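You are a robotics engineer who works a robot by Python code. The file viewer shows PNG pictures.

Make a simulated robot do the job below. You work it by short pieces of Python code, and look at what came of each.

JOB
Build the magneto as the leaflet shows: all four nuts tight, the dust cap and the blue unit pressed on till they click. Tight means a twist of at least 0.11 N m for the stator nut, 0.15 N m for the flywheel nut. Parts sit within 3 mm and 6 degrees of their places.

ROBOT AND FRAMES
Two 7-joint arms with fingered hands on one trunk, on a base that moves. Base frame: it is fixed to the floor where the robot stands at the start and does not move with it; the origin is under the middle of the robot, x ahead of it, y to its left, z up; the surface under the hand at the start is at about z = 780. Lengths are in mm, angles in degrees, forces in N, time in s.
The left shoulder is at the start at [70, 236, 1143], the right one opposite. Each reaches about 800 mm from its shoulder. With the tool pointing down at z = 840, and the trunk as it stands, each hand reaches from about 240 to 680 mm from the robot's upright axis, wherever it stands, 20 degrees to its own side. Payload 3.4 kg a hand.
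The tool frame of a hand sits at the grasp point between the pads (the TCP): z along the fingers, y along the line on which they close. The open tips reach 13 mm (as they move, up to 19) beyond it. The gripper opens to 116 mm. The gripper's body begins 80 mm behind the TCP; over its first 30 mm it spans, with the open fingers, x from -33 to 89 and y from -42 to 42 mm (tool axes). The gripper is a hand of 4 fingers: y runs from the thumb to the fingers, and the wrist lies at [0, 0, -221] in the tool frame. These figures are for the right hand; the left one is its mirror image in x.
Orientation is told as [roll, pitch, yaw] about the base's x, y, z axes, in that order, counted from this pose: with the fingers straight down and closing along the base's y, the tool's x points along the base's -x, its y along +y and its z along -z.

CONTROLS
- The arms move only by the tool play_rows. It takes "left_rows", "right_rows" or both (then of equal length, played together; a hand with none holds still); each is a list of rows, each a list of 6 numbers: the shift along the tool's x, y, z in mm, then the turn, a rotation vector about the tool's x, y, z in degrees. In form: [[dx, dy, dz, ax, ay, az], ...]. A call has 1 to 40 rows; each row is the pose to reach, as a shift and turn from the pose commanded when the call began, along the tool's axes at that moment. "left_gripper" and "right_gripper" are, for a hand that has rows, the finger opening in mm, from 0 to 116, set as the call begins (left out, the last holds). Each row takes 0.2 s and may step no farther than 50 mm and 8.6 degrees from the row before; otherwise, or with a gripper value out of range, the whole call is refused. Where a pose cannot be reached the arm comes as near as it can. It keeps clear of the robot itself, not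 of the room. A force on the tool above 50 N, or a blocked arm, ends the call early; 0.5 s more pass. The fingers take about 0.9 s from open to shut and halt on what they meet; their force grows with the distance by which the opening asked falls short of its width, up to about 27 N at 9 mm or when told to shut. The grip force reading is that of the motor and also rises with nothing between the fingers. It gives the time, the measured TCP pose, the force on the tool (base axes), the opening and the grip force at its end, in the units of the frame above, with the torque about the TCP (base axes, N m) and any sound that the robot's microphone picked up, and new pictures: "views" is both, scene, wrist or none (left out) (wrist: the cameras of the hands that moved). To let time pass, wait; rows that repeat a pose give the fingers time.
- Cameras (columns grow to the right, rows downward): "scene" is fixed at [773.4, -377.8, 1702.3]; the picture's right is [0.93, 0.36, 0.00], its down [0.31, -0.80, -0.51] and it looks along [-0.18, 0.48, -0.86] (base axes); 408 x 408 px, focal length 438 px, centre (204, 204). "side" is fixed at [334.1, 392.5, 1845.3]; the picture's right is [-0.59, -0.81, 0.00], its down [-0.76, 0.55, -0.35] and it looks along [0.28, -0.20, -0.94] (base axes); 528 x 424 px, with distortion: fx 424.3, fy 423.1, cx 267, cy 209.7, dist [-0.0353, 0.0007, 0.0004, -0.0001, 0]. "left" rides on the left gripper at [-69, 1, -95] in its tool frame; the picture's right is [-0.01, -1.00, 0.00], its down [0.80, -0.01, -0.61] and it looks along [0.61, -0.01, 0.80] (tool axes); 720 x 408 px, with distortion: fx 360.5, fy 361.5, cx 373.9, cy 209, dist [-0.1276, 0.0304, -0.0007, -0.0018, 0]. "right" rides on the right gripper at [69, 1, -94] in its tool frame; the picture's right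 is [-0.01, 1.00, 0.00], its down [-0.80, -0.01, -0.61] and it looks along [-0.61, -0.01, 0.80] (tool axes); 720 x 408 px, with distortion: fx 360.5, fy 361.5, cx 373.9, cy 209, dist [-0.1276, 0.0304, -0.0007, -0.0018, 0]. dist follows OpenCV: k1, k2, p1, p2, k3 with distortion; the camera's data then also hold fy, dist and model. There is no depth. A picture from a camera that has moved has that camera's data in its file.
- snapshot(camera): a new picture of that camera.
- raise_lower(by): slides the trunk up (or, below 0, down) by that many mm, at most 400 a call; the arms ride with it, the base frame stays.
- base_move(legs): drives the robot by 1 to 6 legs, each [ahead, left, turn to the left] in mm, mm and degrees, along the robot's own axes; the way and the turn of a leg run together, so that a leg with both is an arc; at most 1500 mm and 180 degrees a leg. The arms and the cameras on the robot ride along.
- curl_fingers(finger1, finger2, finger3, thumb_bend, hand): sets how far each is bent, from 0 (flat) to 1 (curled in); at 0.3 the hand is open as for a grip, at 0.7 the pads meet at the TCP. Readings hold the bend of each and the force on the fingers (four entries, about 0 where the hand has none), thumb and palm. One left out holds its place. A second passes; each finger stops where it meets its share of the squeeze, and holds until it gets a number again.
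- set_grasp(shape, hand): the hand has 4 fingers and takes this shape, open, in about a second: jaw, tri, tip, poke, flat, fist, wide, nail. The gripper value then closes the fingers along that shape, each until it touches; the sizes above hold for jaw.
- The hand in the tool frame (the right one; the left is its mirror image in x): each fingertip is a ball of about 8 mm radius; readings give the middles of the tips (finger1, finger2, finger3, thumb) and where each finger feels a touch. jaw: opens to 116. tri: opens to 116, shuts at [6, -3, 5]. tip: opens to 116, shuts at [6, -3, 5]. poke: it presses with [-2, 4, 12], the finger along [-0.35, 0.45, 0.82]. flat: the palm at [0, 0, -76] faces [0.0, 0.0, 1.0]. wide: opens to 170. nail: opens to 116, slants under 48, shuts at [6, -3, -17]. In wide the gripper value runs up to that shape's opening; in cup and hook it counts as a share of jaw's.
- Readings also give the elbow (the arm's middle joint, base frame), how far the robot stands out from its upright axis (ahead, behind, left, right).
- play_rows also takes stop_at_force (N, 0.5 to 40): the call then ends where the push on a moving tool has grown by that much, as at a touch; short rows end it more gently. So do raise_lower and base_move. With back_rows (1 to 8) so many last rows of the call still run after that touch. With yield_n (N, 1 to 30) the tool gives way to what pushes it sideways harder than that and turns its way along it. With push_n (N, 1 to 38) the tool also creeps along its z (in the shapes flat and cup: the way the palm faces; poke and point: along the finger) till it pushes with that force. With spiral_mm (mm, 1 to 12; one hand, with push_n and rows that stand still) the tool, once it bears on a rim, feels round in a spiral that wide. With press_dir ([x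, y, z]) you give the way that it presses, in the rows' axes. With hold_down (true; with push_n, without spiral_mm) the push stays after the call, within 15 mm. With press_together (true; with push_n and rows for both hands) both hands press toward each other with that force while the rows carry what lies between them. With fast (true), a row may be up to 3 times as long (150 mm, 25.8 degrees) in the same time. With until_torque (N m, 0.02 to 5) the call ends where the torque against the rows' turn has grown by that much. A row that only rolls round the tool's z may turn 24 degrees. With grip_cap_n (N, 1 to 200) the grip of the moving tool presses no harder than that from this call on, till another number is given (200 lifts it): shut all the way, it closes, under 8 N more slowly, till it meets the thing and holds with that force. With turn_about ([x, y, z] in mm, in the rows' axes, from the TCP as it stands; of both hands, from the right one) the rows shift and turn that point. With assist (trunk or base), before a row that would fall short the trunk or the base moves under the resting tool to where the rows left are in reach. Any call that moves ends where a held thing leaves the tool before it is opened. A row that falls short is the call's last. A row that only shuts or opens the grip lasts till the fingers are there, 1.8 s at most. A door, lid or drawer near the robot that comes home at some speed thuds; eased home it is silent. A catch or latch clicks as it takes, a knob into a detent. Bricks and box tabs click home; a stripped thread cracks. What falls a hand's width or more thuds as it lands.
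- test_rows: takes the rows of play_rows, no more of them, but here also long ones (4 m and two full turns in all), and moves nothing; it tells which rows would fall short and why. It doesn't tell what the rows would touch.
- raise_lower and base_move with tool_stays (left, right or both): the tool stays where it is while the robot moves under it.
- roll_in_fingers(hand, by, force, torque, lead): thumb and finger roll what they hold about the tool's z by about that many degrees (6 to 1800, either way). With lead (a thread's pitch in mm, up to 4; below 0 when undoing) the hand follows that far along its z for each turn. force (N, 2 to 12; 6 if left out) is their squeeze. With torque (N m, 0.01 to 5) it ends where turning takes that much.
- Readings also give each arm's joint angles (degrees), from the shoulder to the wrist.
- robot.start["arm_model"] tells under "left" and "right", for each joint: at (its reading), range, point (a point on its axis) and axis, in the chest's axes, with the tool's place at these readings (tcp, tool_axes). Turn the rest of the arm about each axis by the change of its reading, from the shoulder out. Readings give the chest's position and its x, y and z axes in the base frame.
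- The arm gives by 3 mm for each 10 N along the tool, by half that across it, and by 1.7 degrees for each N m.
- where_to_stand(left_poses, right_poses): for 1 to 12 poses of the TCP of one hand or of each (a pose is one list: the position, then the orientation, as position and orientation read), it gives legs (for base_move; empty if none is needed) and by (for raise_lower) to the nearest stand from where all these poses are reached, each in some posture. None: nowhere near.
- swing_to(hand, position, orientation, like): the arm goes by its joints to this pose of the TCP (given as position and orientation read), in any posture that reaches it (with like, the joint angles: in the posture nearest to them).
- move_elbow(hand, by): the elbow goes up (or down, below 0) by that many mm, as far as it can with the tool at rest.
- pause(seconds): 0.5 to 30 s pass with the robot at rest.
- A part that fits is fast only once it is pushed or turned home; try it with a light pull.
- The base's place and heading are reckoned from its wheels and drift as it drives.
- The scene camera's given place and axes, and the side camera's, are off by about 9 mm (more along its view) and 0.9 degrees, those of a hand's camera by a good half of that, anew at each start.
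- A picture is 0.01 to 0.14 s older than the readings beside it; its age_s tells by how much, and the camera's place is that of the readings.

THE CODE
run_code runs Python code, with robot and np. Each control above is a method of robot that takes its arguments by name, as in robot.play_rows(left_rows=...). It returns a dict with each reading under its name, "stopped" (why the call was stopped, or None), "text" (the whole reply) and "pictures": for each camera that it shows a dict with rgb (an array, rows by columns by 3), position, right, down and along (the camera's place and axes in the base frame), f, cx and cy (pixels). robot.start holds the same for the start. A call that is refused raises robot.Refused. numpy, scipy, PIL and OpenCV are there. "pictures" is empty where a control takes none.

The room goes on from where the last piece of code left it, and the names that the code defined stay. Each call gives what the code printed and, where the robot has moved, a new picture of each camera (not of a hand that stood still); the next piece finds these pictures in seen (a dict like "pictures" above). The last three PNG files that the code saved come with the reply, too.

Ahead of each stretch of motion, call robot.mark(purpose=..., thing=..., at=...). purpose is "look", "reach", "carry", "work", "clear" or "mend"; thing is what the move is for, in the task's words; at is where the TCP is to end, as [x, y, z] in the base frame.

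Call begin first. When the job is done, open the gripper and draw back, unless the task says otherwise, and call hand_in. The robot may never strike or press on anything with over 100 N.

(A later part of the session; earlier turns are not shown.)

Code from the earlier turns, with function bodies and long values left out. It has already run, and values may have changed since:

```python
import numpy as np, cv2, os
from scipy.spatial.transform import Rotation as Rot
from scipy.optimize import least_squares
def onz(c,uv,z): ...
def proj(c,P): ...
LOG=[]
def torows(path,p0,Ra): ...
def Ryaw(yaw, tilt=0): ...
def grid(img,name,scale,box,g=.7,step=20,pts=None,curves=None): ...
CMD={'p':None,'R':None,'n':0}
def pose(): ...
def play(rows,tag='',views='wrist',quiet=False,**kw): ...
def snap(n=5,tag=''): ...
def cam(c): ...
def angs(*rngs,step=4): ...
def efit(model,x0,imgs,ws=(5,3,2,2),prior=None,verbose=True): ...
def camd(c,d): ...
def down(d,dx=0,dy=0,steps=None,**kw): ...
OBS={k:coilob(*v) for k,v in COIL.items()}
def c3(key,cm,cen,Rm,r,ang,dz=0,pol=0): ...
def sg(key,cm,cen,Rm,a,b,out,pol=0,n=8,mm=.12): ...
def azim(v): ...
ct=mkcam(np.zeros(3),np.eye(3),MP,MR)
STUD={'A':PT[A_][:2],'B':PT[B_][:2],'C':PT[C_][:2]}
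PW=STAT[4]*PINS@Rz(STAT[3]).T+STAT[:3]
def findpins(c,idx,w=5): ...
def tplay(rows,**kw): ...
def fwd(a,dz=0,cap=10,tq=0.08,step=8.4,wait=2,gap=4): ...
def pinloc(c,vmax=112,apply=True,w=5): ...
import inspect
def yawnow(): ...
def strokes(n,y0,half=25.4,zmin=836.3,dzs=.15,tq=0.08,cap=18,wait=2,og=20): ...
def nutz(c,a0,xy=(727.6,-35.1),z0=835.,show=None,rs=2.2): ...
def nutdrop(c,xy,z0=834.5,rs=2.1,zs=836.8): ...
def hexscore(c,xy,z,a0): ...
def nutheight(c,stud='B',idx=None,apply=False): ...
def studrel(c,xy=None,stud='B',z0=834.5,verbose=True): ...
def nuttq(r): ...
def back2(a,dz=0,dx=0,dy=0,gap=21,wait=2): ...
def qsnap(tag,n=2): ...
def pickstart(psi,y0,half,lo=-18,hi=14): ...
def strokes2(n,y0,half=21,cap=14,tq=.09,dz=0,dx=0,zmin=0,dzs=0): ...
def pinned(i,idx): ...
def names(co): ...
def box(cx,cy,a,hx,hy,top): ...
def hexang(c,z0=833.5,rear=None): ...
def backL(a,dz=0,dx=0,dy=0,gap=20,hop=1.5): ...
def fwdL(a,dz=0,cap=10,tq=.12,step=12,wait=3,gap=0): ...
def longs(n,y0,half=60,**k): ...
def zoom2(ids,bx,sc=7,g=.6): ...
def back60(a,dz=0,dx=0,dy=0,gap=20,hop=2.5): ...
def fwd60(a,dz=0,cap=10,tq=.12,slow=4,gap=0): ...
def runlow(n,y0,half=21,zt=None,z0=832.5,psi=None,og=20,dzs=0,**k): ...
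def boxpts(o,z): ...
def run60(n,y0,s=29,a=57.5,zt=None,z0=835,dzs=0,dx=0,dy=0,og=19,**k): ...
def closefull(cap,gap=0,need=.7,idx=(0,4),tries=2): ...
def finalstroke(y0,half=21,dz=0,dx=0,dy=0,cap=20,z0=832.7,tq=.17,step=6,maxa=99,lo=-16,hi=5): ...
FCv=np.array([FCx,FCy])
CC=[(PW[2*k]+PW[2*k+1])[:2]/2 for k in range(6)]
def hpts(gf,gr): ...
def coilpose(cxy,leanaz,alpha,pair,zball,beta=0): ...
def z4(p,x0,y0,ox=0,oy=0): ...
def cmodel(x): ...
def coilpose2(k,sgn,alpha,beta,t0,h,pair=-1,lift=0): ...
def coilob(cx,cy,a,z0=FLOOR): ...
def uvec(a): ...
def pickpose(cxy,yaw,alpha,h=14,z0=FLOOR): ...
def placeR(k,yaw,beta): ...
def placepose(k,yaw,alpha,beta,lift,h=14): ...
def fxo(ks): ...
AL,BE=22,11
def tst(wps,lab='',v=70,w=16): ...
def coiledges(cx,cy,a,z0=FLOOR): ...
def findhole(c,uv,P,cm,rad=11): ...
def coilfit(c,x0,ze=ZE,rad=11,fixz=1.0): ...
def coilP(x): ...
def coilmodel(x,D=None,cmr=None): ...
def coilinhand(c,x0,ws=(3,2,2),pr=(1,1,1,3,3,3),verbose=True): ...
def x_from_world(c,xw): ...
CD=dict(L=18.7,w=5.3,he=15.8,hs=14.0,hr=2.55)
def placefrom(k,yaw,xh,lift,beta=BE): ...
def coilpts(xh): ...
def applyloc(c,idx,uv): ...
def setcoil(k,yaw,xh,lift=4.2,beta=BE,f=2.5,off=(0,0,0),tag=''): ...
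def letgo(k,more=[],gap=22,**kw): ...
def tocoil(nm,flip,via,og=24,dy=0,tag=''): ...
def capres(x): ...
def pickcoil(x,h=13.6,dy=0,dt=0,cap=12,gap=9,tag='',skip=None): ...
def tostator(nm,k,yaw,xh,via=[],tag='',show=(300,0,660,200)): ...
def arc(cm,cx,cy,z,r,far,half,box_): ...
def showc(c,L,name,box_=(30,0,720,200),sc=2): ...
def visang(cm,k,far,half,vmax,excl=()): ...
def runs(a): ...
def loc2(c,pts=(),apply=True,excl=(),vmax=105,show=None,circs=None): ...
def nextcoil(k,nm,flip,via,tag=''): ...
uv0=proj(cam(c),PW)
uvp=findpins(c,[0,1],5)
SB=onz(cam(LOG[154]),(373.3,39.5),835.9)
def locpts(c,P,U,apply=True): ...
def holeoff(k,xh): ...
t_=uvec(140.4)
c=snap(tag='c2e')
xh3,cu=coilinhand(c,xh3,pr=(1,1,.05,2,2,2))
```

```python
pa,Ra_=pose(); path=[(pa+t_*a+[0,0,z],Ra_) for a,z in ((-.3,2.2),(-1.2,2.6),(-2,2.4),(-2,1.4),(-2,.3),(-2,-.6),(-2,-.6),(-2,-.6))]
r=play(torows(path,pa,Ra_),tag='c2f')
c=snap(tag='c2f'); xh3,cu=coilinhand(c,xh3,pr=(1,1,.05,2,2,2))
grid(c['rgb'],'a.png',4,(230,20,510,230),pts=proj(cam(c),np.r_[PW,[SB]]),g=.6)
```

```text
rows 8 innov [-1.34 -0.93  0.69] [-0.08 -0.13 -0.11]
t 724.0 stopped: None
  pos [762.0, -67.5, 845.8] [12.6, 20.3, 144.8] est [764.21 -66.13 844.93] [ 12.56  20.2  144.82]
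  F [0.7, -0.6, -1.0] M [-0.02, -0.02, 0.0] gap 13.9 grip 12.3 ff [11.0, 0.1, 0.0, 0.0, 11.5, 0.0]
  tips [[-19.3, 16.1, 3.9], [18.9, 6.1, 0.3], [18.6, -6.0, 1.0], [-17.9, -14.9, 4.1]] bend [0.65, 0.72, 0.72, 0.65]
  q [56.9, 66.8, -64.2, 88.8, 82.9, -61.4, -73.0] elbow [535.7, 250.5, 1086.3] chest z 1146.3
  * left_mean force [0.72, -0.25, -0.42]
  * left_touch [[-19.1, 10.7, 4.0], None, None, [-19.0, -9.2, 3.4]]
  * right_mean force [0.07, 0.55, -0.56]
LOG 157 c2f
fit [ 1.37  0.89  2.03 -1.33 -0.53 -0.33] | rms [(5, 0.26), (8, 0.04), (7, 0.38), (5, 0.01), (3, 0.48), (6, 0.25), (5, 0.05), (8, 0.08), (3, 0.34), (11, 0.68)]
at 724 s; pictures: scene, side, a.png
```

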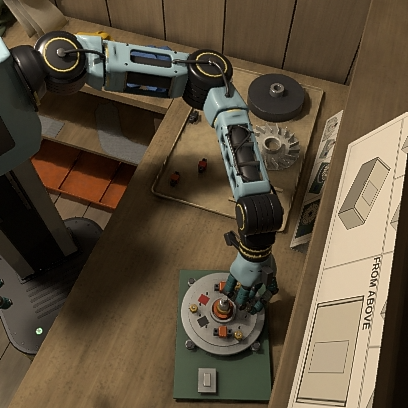

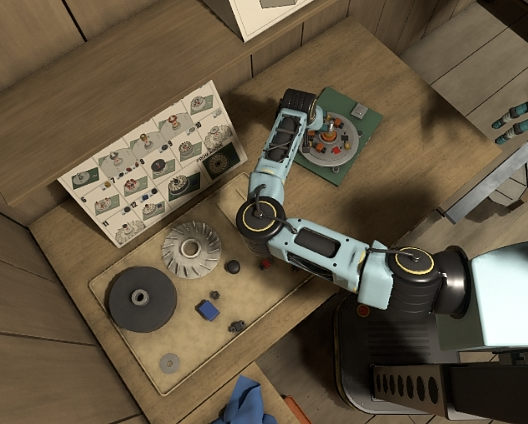

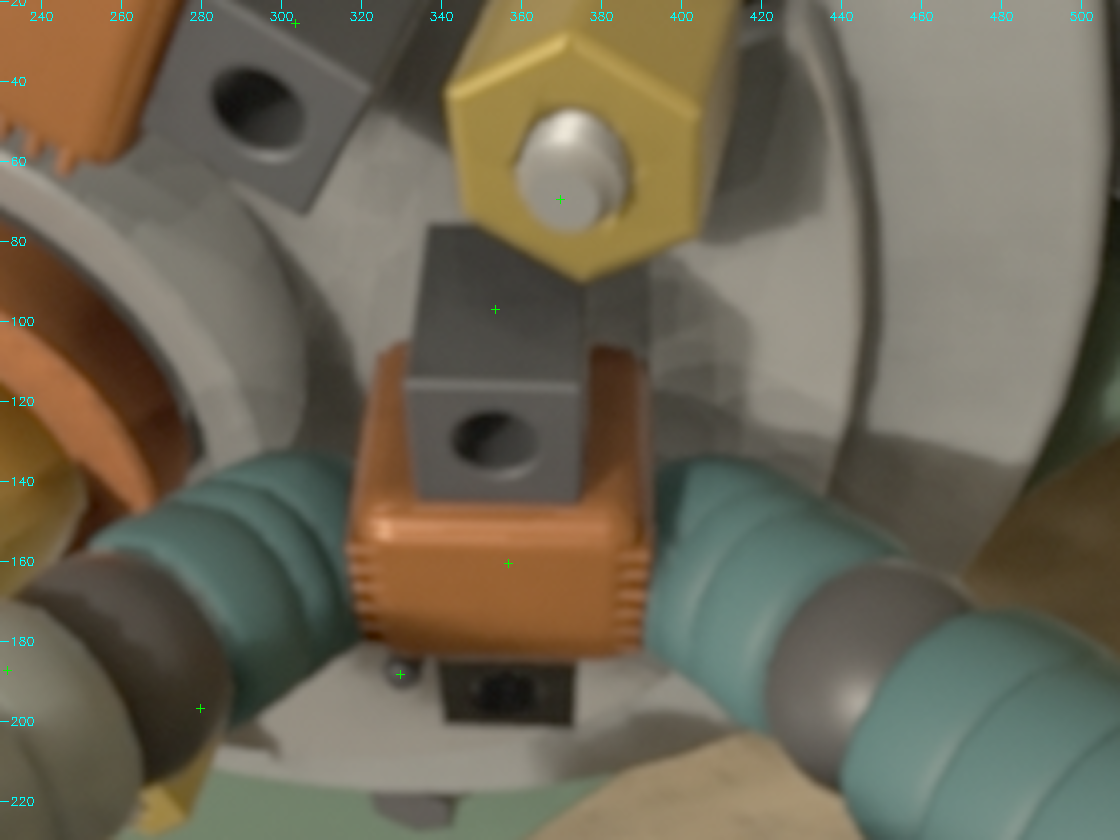

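```python
def coilmodel(x,D=None):
    D=D or CD; b,Rk=coilP(x); L,w,he,hs,hr,W=[D[k] for k in ('L','w','he','hs','hr','W')]; S_=lambda *a,**k:sg(0,ct,b,Rk,*a,**k); E=[]
    E.append(S_((L,-w,0),(L,w,0),(0,0,-1),0,8,.15))
    for s in (1,-1):
        E.append(S_((L,s*w,0),(L,s*w,8),(0,s,0),0,6,.1)); E.append(S_((L,s*w,he),(8.5,s*w,he),(0,s,0),0,7,.12)); E.append(S_((-L,s*w,he),(-12.5,s*w,he),(0,s,0),0,5,.12))
        E.append(S_((6,s*W,4),(6,s*W,14),(0,s,0),0,8,.05))
    E.append(S_((-L,-w,he),(-L,w,he),(-1,0,0),0,8,.15))
    for s in (1,-1): E.append(c3(0,ct,b+Rk@[s*hs,0,he],Rk,hr,angs((0,340),step=20),0,1))
    return E
def im55(c): return {0:(255*(np.clip(c['rgb'],0,255)/255)**.55).astype(np.float32)}
res=[]
for i in (154,157,155):
    x0_=np.array([1.9,1.0,2.0,-1,1,0]); xa,cu=efit(lambda x:coilmodel(x[:6],dict(L=x[6],w=x[7],he=x[8],hs=x[9],hr=2.5,W=x[10])),np.r_[x0_,18.5,5.2,15.4,13.7,9.4],im55(LOG[i]),ws=(3,2,2),prior=lambda x:np.r_[(x[2]-2)/.01,(x[9]-13.7)/.02,(x[3:6]-x0_[3:])/2]*.5); res.append(xa)
m_=np.mean(res,0); CD=dict(L=m_[6],w=m_[7],he=m_[8],hs=13.7,hr=2.5,W=m_[10]); print(CD)
for i,x0_ in ((145,[1,.2,1,0,.9,-.8]),(146,[1,.2,1,0,.9,-.8]),(150,[-1.4,.6,-.3,-1,.4,.5]),(151,[-1.4,.6,-.3,-1,.4,.5]),(154,[1.9,1,2,-1,1,0])):
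    xa,cu=coilinhand(LOG[i],x0_,pr=(3,3,3,2,2,2))
grid(LOG[154]['rgb'],'a.png',6,(290,60,430,210),curves=cu,g=.55)
```

```text
fit [ 2.68  0.92  2.   -1.35  1.95 -0.01 17.5   5.34 16.49 13.7   9.25] | rms [(7, 0.14), (6, 0.14), (7, 0.14), (5, 0.7), (6, 0.28), (7, 0.03), (5, 0.31), (6, 0.14), (8, 0.13), (18, 0.22), (8, 0.97)]
fit [ 2.32  0.88  2.   -1.05  2.47 -0.15 17.72  5.32 16.17 13.7   9.23] | rms [(5, 0.25), (6, 0.09), (7, 0.4), (5, 0.55), (2, 0.64), (5, 0.26), (5, 0.22), (8, 0.25), (8, 0.06), (18, 0.2), (11, 1.02)]
fit [ 2.53  0.93  2.   -1.22  1.51 -0.04 17.51  5.33 16.53 13.7   9.31] | rms [(5, 0.05), (6, 0.04), (7, 0.28), (5, 0.81), (3, 0.28), (7, 0.06), (5, 0.31), (8, 0.31), (8, 0.16), (18, 0.24), (9, 0.91)]
{'L': np.float64(17.576345267041503), 'w': np.float64(5.331608333039124), 'he': np.float64(16.39873288154985), 'hs': 13.7, 'hr': 2.5, 'W': np.float64(9.263218577902135)}
fit [ 1.41  0.09  0.69 -0.07  2.18 -0.64] | rms [(8, 0.03), (5, 0.28), (7, 0.08), (5, 0.2), (6, 0.48), (6, 0.04), (7, 0.17), (5, 0.52), (8, 0.07), (18, 0.24), (8, 0.98)]
fit [ 1.31  0.07  0.58 -0.23  2.17 -0.49] | rms [(2, 0.02), (2, 0.34), (7, 0.08), (5, 0.22), (6, 0.3), (6, 0.07), (7, 0.17), (5, 0.72), (8, 0.12), (18, 0.23), (8, 0.75)]
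fit [ 0.47  0.45  0.8  -0.57  1.12  0.54] | rms [(8, 0.21), (6, 0.23), (7, 0.08), (5, 0.26), (4, 0.34), (6, 0.13), (7, 0.22), (5, 0.53), (1, 0.67), (8, 0.05), (15, 0.14), (8, 0.84)]
fit [ 0.25  0.65  0.55 -0.36  2.    0.26] | rms [(6, 0.13), (6, 0.1), (7, 0.25), (5, 0.17), (5, 0.2), (6, 0.03), (7, 0.21), (5, 0.58), (3, 0.12), (8, 0.07), (13, 0.32), (7, 0.62)]
fit [ 2.7   0.92  2.1  -1.37  1.88 -0.01] | rms [(7, 0.1), (6, 0.12), (7, 0.16), (5, 0.65), (6, 0.3), (7, 0.07), (5, 0.28), (6, 0.16), (8, 0.16), (18, 0.22), (7, 0.96)]
at 724 s; pictures: a.png
```

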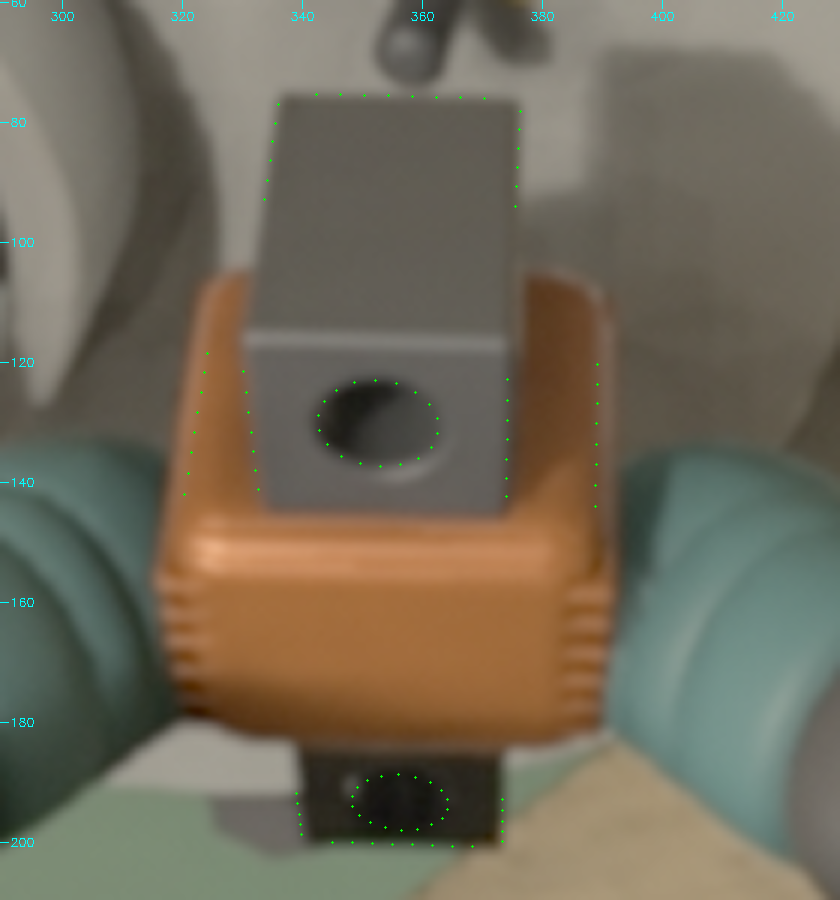

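```python
pa,Ra_=pose(); OBS['c1']=coilob(485.3,186.3,91.8)
c,x=nextcoil(3,'c1',0,[(pa+[-12,50,42],Ra_)],tag='c1a')
```

```text
[-0.4, -0.1, 2.1, 2.9, 6.2, 17.4, 29.9, 43.5, 50.9, 67.3, 71.6, 54.7, 42.2, 37.9, 25.5, 12.9, 12.6]
rows 17 innov [ 0.   -0.18  0.03] [-0.17  0.03  0.  ]
t 728.6 stopped: None
  pos [485.3, 170.9, 831.8] [0.1, 22.2, 91.8] est [485.8  170.32 830.68] [ 0.01 22.07 91.81]
  F [0.1, -0.4, 0.4] M [0.01, 0.01, 0.02] gap 22.4 grip 0.0 ff [0.0, 0.0, 0.0, 0.0, 0.0, 0.0]
  tips [[-18.2, 18.3, 4.0], [19.4, 18.9, 4.4], [19.1, -19.4, 4.8], [-18.3, -19.0, 4.5]] bend [0.63, 0.62, 0.62, 0.62]
  q [51.0, 136.4, -99.5, 141.3, 107.2, -32.4, -157.5] elbow [309.3, 381.8, 1252.7] chest z 1145.8
LOG 158 c1a
holes [([362.08508270058525, 77.3066933958855], 1.09), ([363.8085051618812, 139.75993391920122], 0.98)]
coil [485.65 185.    91.95 799.4 ] [-0.   0.5  0.  -0.7  0.4]
at 729 s; pictures: scene, left, side, a.png
```

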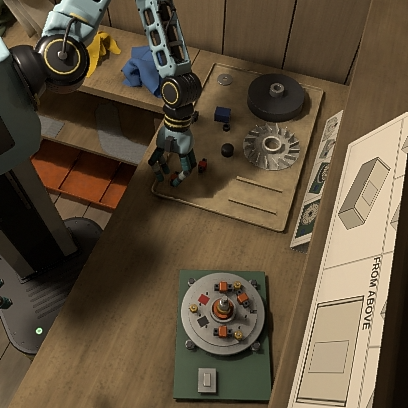

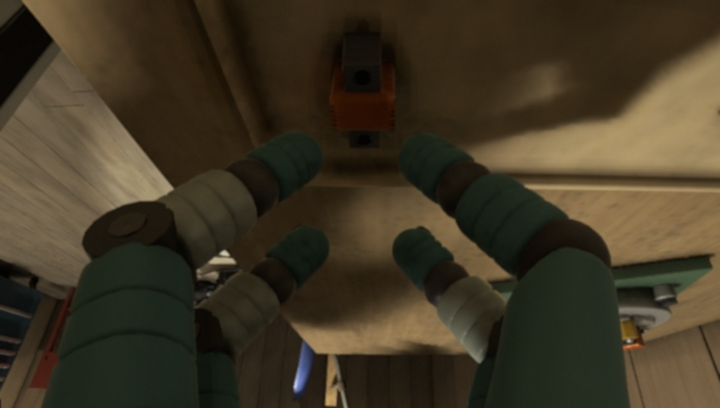

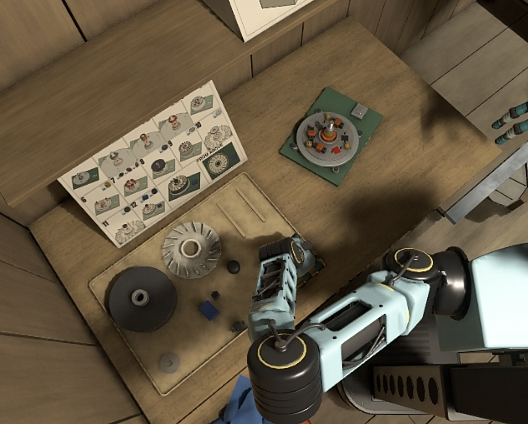

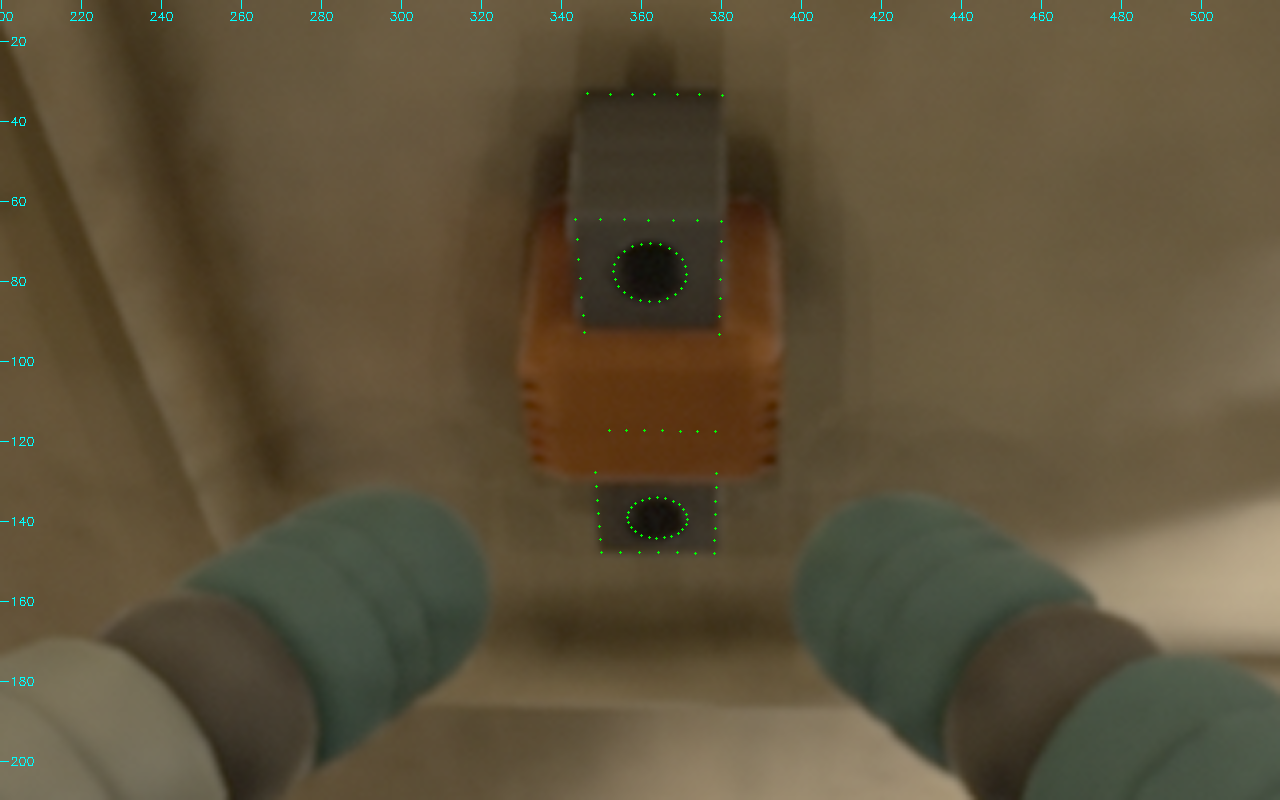

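```python
xh=pickcoil(x,tag='c1b',skip='c1',og=26)
xh=np.r_[xh[0]+1.2,xh[1],xh[2]+.5,-.5,1.5,0]
src=inspect.getsource(tostator).replace("pr=(1,1,.05,2,2,2)","pr=(3,3,3,2,2,2)").replace("np.r_[(xh2[:3]+xh[:3])/2,xh2[3:]]","xh2").replace("out*32","out*ro").replace("via=[],","via=[],ro=32,"); exec(src,globals())
K,YW=2,80.4
c,xh,idx,uv=tostator('c1',K,YW,xh,via=[(np.array([735,30,882]),Ryaw(84,AL)),(np.array([792,-55,880]),placefrom(K,YW,xh,20)[1])],ro=16,tag='c1c')
```

```text
clear (8.0, 'rim')
None [-0.1, -0.3, -0.1] [0.0, 0.0, 0.0, 0.1, 0.1, 0.0] None
rows 1 innov [ 0.27 -0.02  0.09] [-0.05  0.1  -0.15]
t 731.2 stopped: None
  pos [486.8, 169.0, 808.1] [0.2, 22.1, 91.8] est [486.68 169.08 808.44] [ 0.06 22.03 91.88]
  F [-0.4, 0.2, 0.3] M [-0.01, -0.04, 0.03] gap 15.0 grip 11.6 ff [11.5, 0.0, 0.1, 0.0, 11.4, 0.0]
  tips [[-18.8, 15.9, 4.2], [18.4, 5.6, 0.4], [18.9, -5.8, 0.9], [-17.7, -13.6, 4.2]] bend [0.65, 0.72, 0.72, 0.65]
  q [49.6, 131.4, -102.2, 138.8, 103.4, -28.2, -155.0] elbow [330.1, 381.5, 1248.5] chest z 1145.8
  * left_mean force [0.12, 0.13, 0.24]
  * left_touch [[-18.8, 10.8, 4.0], None, None, [-18.2, -9.0, 4.1]]
  * right_mean force [-0.15, -0.03, 0.04]
LOG 159 c1b
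fit [-0.02  1.17  0.31 -1.86  1.77  1.03] | rms [(3, 0.2), (6, 0.75), (5, 0.2), (8, 1.05), (5, 0.35), (7, 0.82), (5, 0.16), (7, 0.5), (8, 0.22), (17, 0.54), (13, 0.34)]
[27.7, 41.4, 43.4, 46.5, 49.6, 57.2, 70.1, 64.6, 51.2, 39.2, 31.7, 25.7, 22.5, 9.9, 3.7]
rows 17 innov [-0.69 -0.76 -0.65] [-0.29  0.    0.03]
t 735.2 stopped: None
  pos [763.5, -120.1, 860.3] [12.2, 20.4, 84.7] est [ 765.2  -119.88  860.91] [12.24 20.19 84.68]
  F [0.0, 1.1, 0.0] M [-0.04, 0.0, 0.01] gap 14.6 grip 12.2 ff [11.3, 0.0, 0.1, 0.1, 11.3, 0.1]
  tips [[-19.9, 14.8, 4.0], [18.4, 5.6, 0.4], [18.9, -5.8, 0.9], [-17.9, -14.7, 4.5]] bend [0.65, 0.72, 0.72, 0.65]
  q [70.8, 40.6, -65.1, 47.1, 94.8, -87.7, -148.2] elbow [567.8, 125.0, 1082.1] chest z 1143.3
  * left_touch [[-19.1, 9.9, 4.0], None, None, [-17.5, -10.1, 3.9]]
LOG 160 c1c
fit [ 2.32  0.5   1.34 -0.33  2.46  1.65] | rms [(8, 0.11), (5, 0.51), (8, 0.11), (5, 0.08), (8, 0.25), (13, 0.3), (13, 0.46)]
[5, 10, 11] [[365.0, 60.1], [106.9, 38.4], [143.6, 97.1]] [[-0.1, -3.5], [-2.1, 1.7], [-2.2, 1.2]]
at 735 s; pictures: scene, left, side, a.png
```

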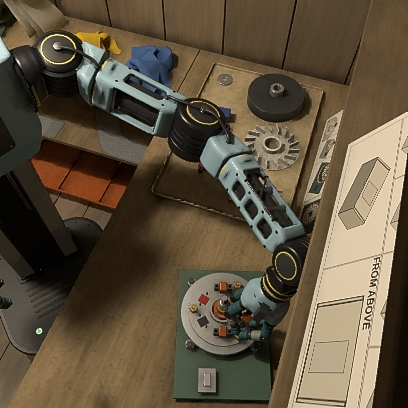

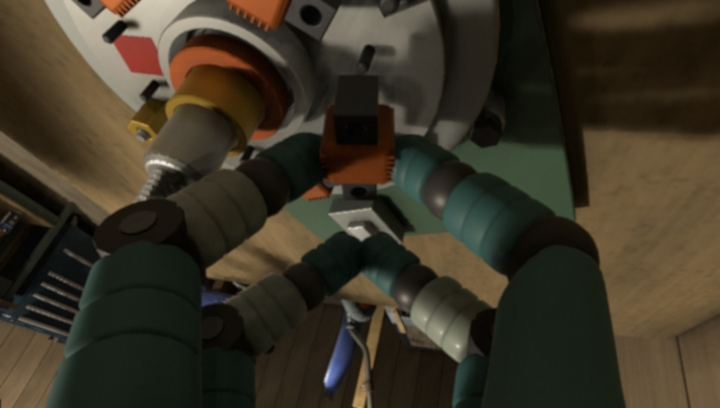

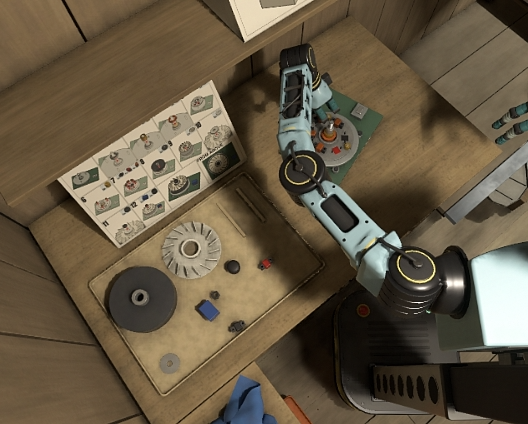

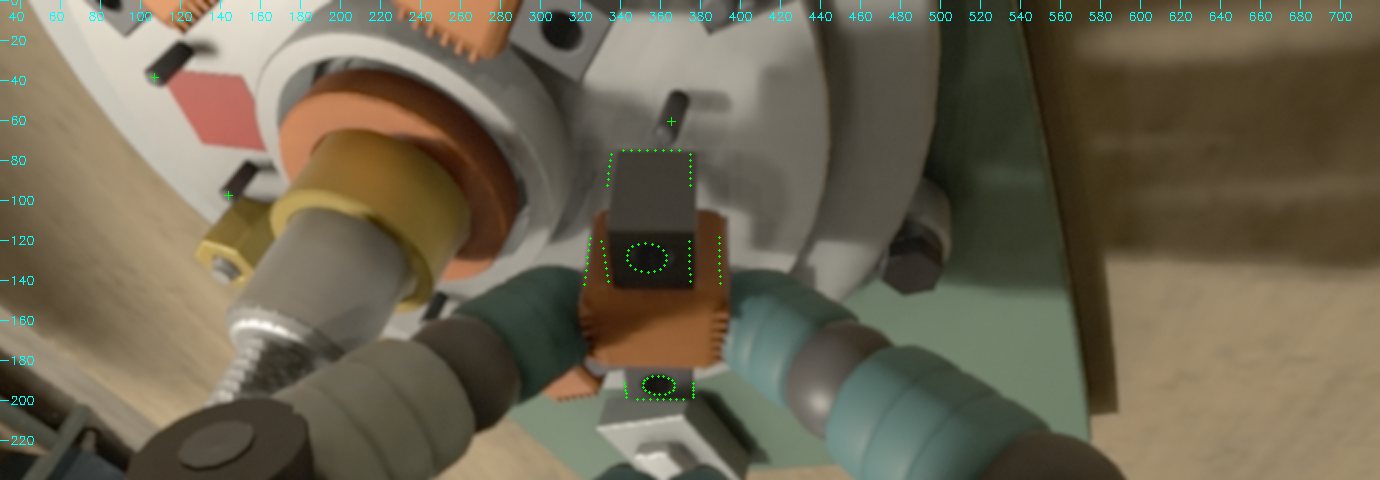

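```python
xh,cu=coilinhand(c,[1.5,.1,.8,-.2,2,-.5],pr=(3,3,3,2,2,2),ws=(4,3,2,2))
grid(c['rgb'],'a.png',7,(300,35,420,210),curves=cu,pts=[(363,65.5)],g=.5,step=10)
```

```text
fit [ 2.22  0.15  1.25 -0.48  2.52  0.32] | rms [(8, 0.04), (6, 0.09), (7, 0.09), (5, 0.37), (1, 1.77), (6, 0.06), (7, 0.07), (5, 0.18), (8, 0.19), (8, 0.28), (13, 0.4)]
at 735 s; pictures: a.png
```

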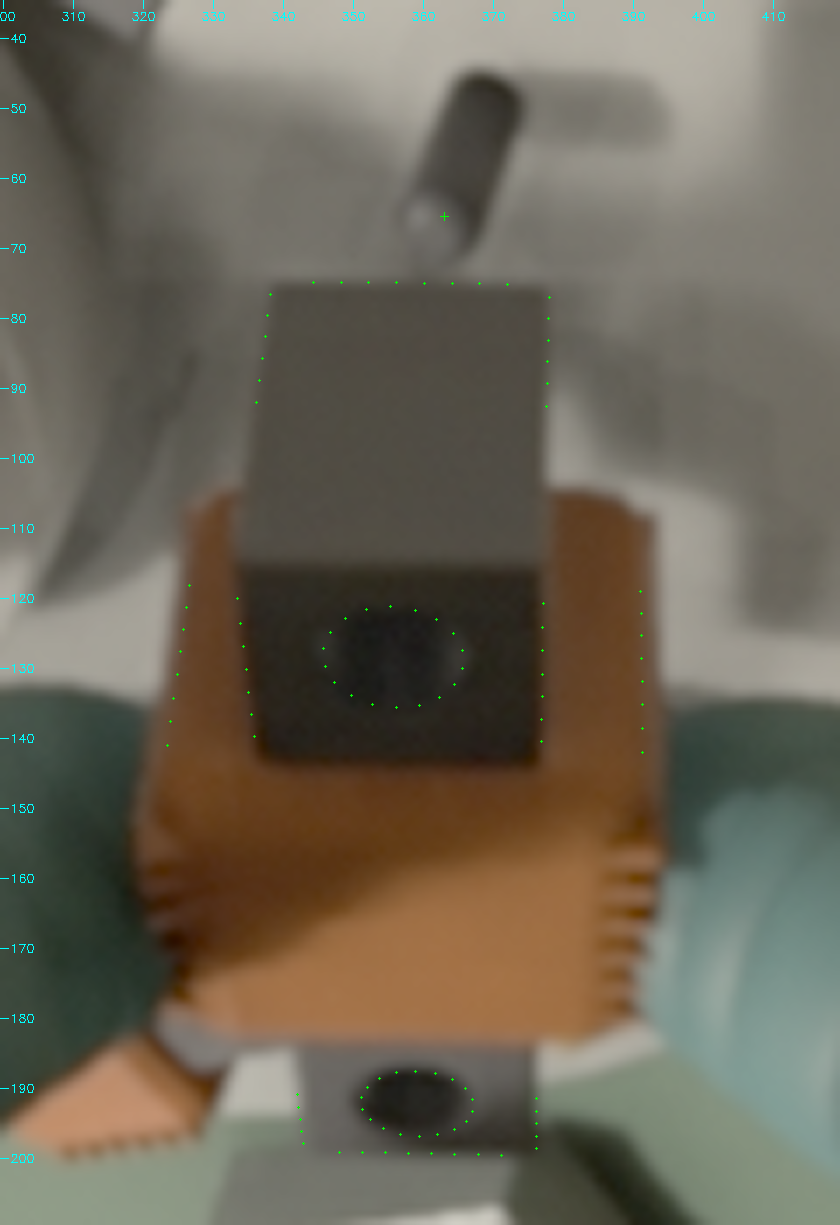

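```python
def unbias(x): return np.array(x)+[-.36,0,0,0,-1.5,0]
applyloc(c,[5,10,11],np.array([(362.2,67.3),(106.9,38.4),(143.6,97.1)])); print(pose()[0])
r=setcoil(K,YW,unbias(xh),lift=4.4,tag='c1d')
c=snap(tag='c1d'); xh3,cu=coilinhand(c,xh,pr=(1,1,.05,2,2,2)); print('lift',(pose()[0]+pose()[1]@coilP(xh3)[0])[2]-818.5)
grid(c['rgb'],'a.png',4,(230,20,510,230),pts=proj(cam(c),PW),g=.6)
```

```text
loc [ 0.99  0.56 -0.83  0.    0.12  0.19] 0.4
[ 766.19 -119.32  860.08]
shift [ -2.26  -0.6  -14.59]
rows 7 innov [-0.35 -1.19  1.52] [-0.25 -0.1  -0.32]
t 737.2 stopped: None
  pos [762.3, -121.5, 847.3] [12.2, 20.9, 84.2] est [ 763.9  -120.03  845.63] [12.27 20.62 84.43]
  F [-0.6, -0.9, 0.1] M [-0.01, 0.0, 0.0] gap 14.6 grip 12.2 ff [11.6, 0.0, 0.0, 0.1, 11.1, 0.0]
  tips [[-19.9, 14.8, 4.0], [18.4, 5.6, 0.4], [18.9, -5.8, 0.9], [-17.9, -14.7, 4.5]] bend [0.65, 0.72, 0.72, 0.65]
  q [69.1, 40.2, -64.8, 46.5, 94.8, -86.2, -149.8] elbow [565.1, 125.7, 1075.9] chest z 1143.3
  * left_touch [[-18.9, 9.7, 4.6], None, None, [-18.3, -9.7, 4.1]]
LOG 161 c1d
fit [ 2.21  0.29  1.26 -0.17  2.64 -0.13] | rms [(6, 0.29), (6, 0.23), (7, 0.08), (5, 0.4), (6, 0.2), (6, 0.14), (7, 0.04), (5, 0.55), (6, 1.23), (8, 0.27), (9, 0.35), (13, 0.41)]
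lift 4.591447995111707
at 737 s; pictures: scene, left, side, a.png
```

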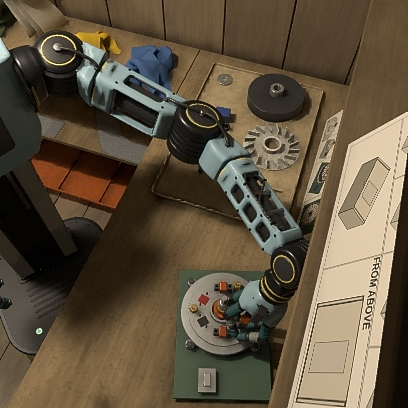

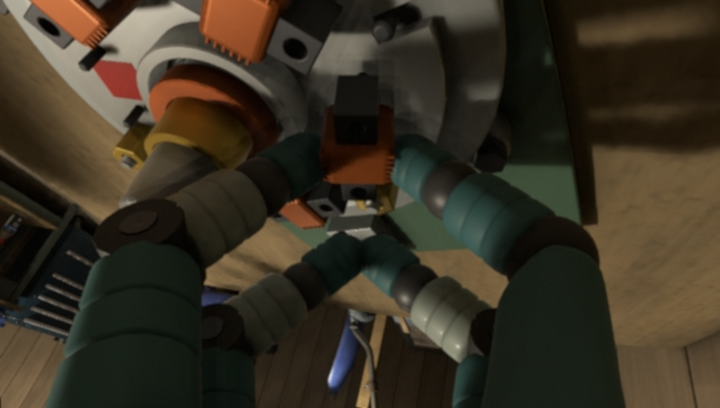

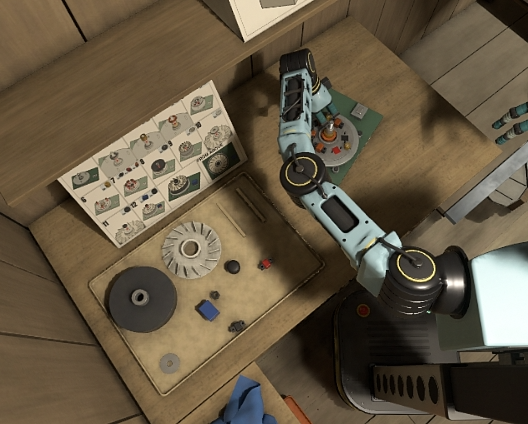

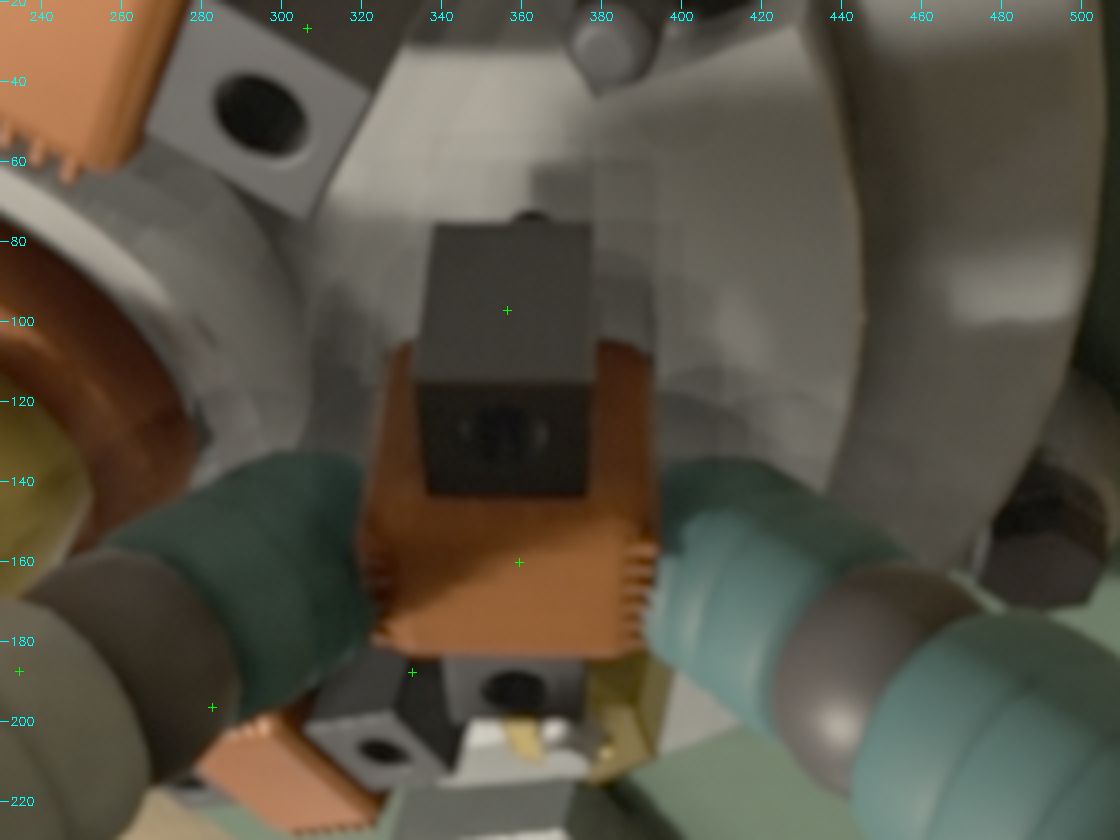

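```python
pa,Ra_=pose()
c,x=nextcoil(2,'red',0,[(pa+[22,25,32],Ra_),(np.array([770,-25,885]),Ryaw(86,AL))],tag='reda')
```

```text
[-1.2, -0.8, 1.9, 2.7, 6.0, 16.9, 23.5, 32.4, 40.0, 46.6, 57.7, 75.5, 55.6, 45.8, 46.8, 49.3, 26.4, 13.4, 12.6]
rows 19 innov [ 0.01 -0.34 -0.42] [-0.03 -0.4  -0.22]
t 741.8 stopped: None
  pos [535.0, 234.6, 831.1] [-0.4, 22.0, 92.3] est [536.05 235.22 830.5 ] [-0.17 22.02 92.47]
  F [-0.7, 0.1, 0.3] M [-0.01, 0.0, 0.0] gap 22.8 grip 0.1 ff [0.0, 0.1, 0.1, 0.0, 0.0, 0.0]
  tips [[-18.9, 19.1, 3.9], [19.1, 18.1, 4.1], [20.1, -19.3, 4.9], [-18.2, -19.0, 4.2]] bend [0.63, 0.63, 0.63, 0.62]
  q [59.1, 134.8, -100.9, 125.0, 118.5, -43.6, -172.8] elbow [302.2, 391.5, 1226.6] chest z 1145.7
LOG 162 reda
holes [([355.09421598062784, 80.53864875184465], 1.8), ([357.5212049316381, 142.0597162593286], 1.73)]
coil [533.67 248.72  92.31 799.38] [-0.   0.4  0.  -0.6  0.4]
at 742 s; pictures: scene, left, side, a.png
```

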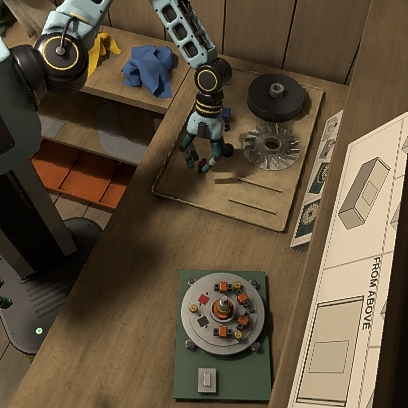

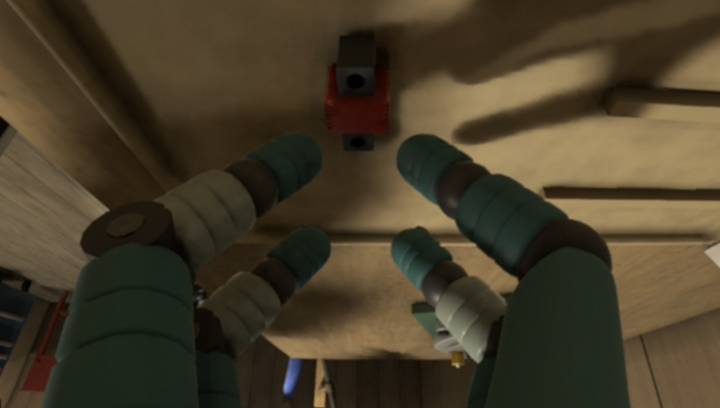

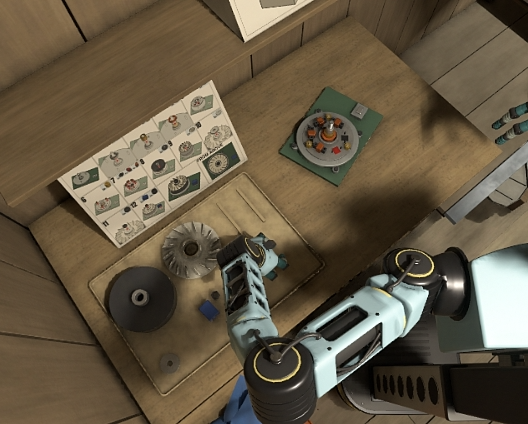

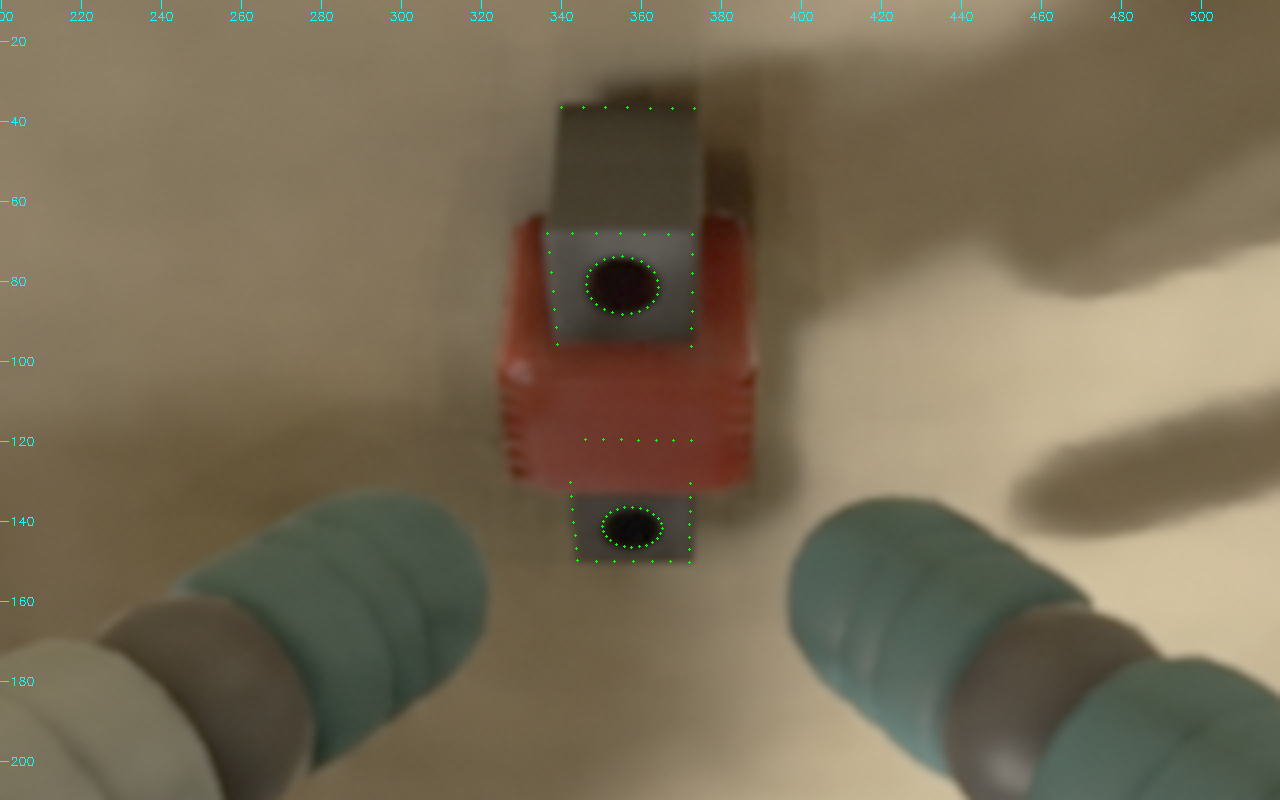

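```python
pg,Rg=pickpose(x[:2],x[2],AL); pa,Ra_=pose(); t__=robot.test_rows(left_rows=torows([(pg+[0,0,z],Rg) for z in (15,8,0)],pa,Ra_))['text'].split('\n')[0]; print(t__); assert 'every row' in t__
xh=pickcoil(x,tag='redb',skip='red',og=26)
xh=np.array([1.8,.2,1.0,-.3,2,-.2])
src=inspect.getsource(tostator).replace("pr=(3,3,3,2,2,2)","pr=(3,3,3,2,2,2),ws=(5,3,2,2)"); exec(src,globals())
K,YW=5,80.4
c,xh,idx,uv=tostator('red',K,YW,unbias(xh),tag='redc')
```

```text
every row is in reach
clear (40.0, 'cap')
None [0.6, 0.2, 0.8] [0.1, 0.1, 0.0, 0.0, 0.1, 0.0] None
rows 1 innov [0.11 1.07 0.46] [ 0.06 -0.05  0.03]
t 744.6 stopped: None
  pos [534.4, 235.0, 808.8] [-0.1, 21.9, 92.3] est [534.72 233.54 808.68] [-0.07 21.97 92.31]
  F [-0.1, -0.6, -0.4] M [-0.01, 0.02, 0.0] gap 16.3 grip 12.1 ff [10.0, 0.1, 0.1, 0.0, 10.0, 0.0]
  tips [[-18.6, 16.8, 3.7], [18.5, 5.4, 0.7], [18.5, -6.4, 1.5], [-17.4, -15.5, 3.8]] bend [0.65, 0.72, 0.72, 0.64]
  q [59.3, 131.6, -104.5, 123.5, 117.1, -40.3, -172.9] elbow [315.9, 389.6, 1221.9] chest z 1145.6
  * left_mean force [-0.13, -0.03, 0.07]
  * left_touch [[-19.5, 9.7, 3.9], None, None, [-18.7, -9.7, 4.1]]
  * right_mean force [-0.08, -0.16, 0.18]
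LOG 163 redb
fit [ 0.45  0.46  0.31 -0.49  0.34  0.36] | rms [(5, 0.64), (6, 0.16), (7, 0.33), (5, 0.06), (7, 0.23), (3, 0.36), (3, 0.64), (5, 0.07), (5, 0.36), (17, 0.63), (14, 0.73)]
Traceback (most recent call last):
  File "code185", line 4, in <module>
    src=inspect.getsource(tostator).replace("pr=(3,3,3,2,2,2)","pr=(3,3,3,2,2,2),ws=(5,3,2,2)"); exec(src,globals())
        ~~~~~~~~~~~~~~~~~^^^^^^^^^^
OSError: could not get source code
at 745 s; pictures: scene, left, side, a.png
```

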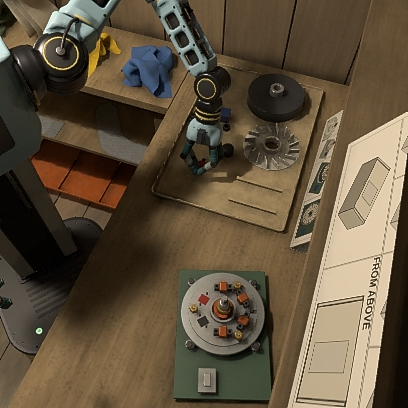

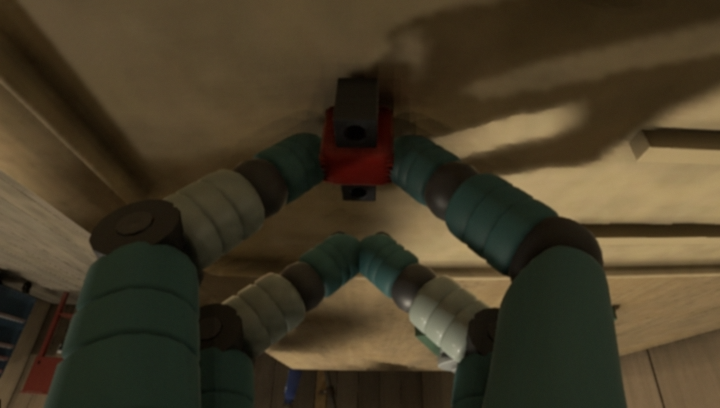

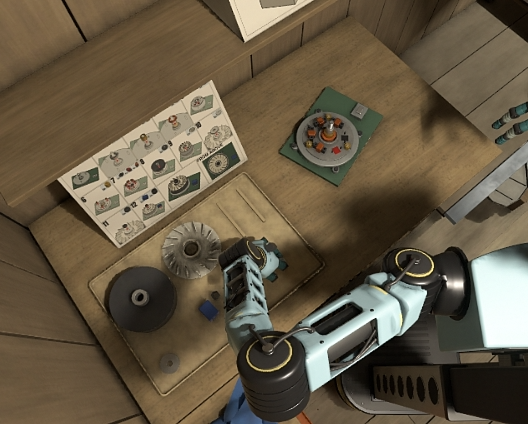

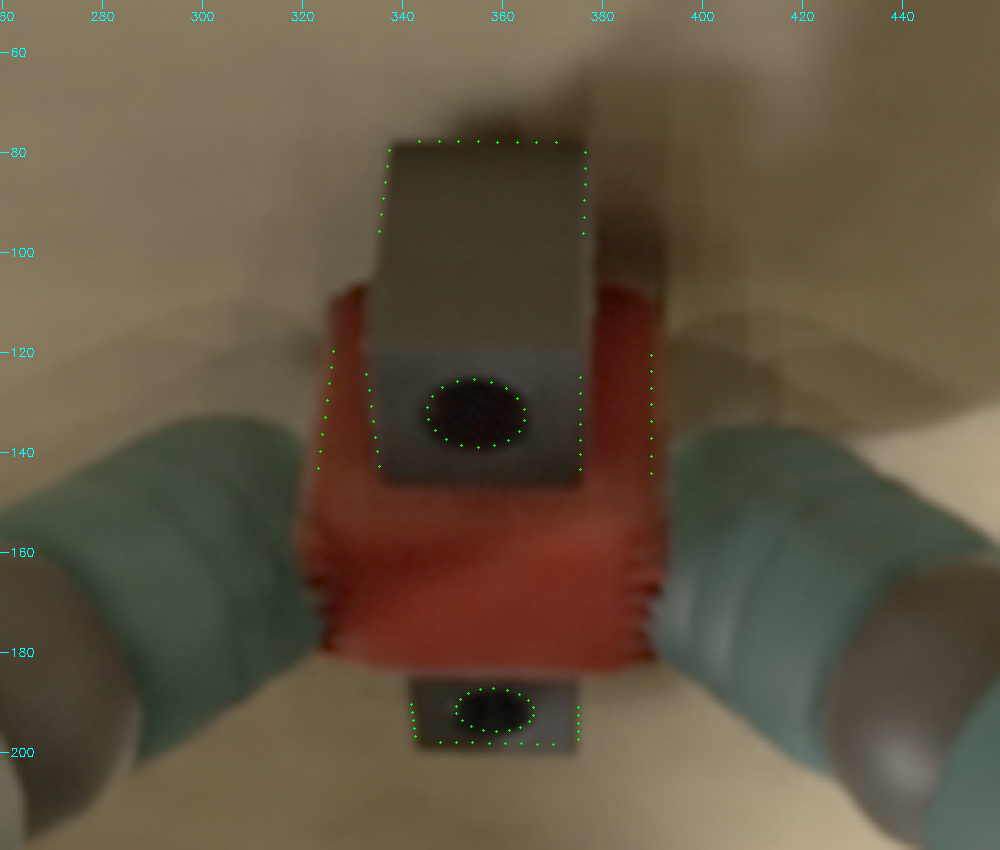

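```python
xh=np.array([1.0,.4,.8,-.3,2,.2])
K,YW=5,80.4
c,xh,idx,uv=tostator('red',K,YW,unbias(xh),tag='redc')
xh,cu=coilinhand(c,xh,pr=(3,3,3,2,2,2),ws=(4,3,2,2))
grid(c['rgb'],'b.png',6,(290,0,430,210),curves=cu,pts=uv,g=.5,step=10)
```

```text
[52.7, 70.4, 55.0, 42.2, 43.1, 52.0, 76.9, 59.5, 43.4, 34.3, 24.3, 8.2, 2.2]
rows 15 innov [-0.6  -0.76  0.22] [-0.02  0.21 -0.26]
t 748.1 stopped: None
  pos [664.4, -102.7, 862.8] [-11.2, 21.1, 75.9] est [ 665.32 -102.32  862.  ] [-11.39  21.09  75.95]
  F [0.3, -0.7, -0.1] M [-0.03, 0.04, 0.01] gap 15.5 grip 11.5 ff [10.7, 0.0, 0.0, 0.0, 10.5, 0.0]
  tips [[-18.6, 16.8, 3.7], [18.5, 5.4, 0.7], [18.5, -6.4, 1.5], [-17.4, -15.5, 3.8]] bend [0.65, 0.72, 0.72, 0.64]
  q [55.2, 70.7, -65.0, 110.2, 77.3, -62.2, -118.1] elbow [528.5, 266.5, 1094.5] chest z 1148.7
  * left_touch [[-19.0, 10.4, 4.3], None, None, [-19.3, -9.6, 4.3]]
LOG 164 redc
fit [ 2.81  0.23  2.13  0.2   1.04 -0.1 ] | rms [(5, 0.89), (6, 0.46), (7, 0.14), (5, 1.36), (6, 0.27), (6, 0.16), (7, 0.42), (5, 0.37), (8, 0.15), (8, 0.42), (15, 0.23), (5, 1.11)]
[10] [[351.3, 65.7]] [[-1.2, 2.3]]
fit [ 2.88  0.23  2.18  0.21  0.98 -0.16] | rms [(4, 0.76), (6, 0.52), (7, 0.13), (4, 1.46), (6, 0.3), (6, 0.13), (7, 0.39), (5, 0.29), (8, 0.14), (8, 0.38), (15, 0.21), (4, 1.11)]
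at 748 s; pictures: scene, left, side, a.png, b.png
```

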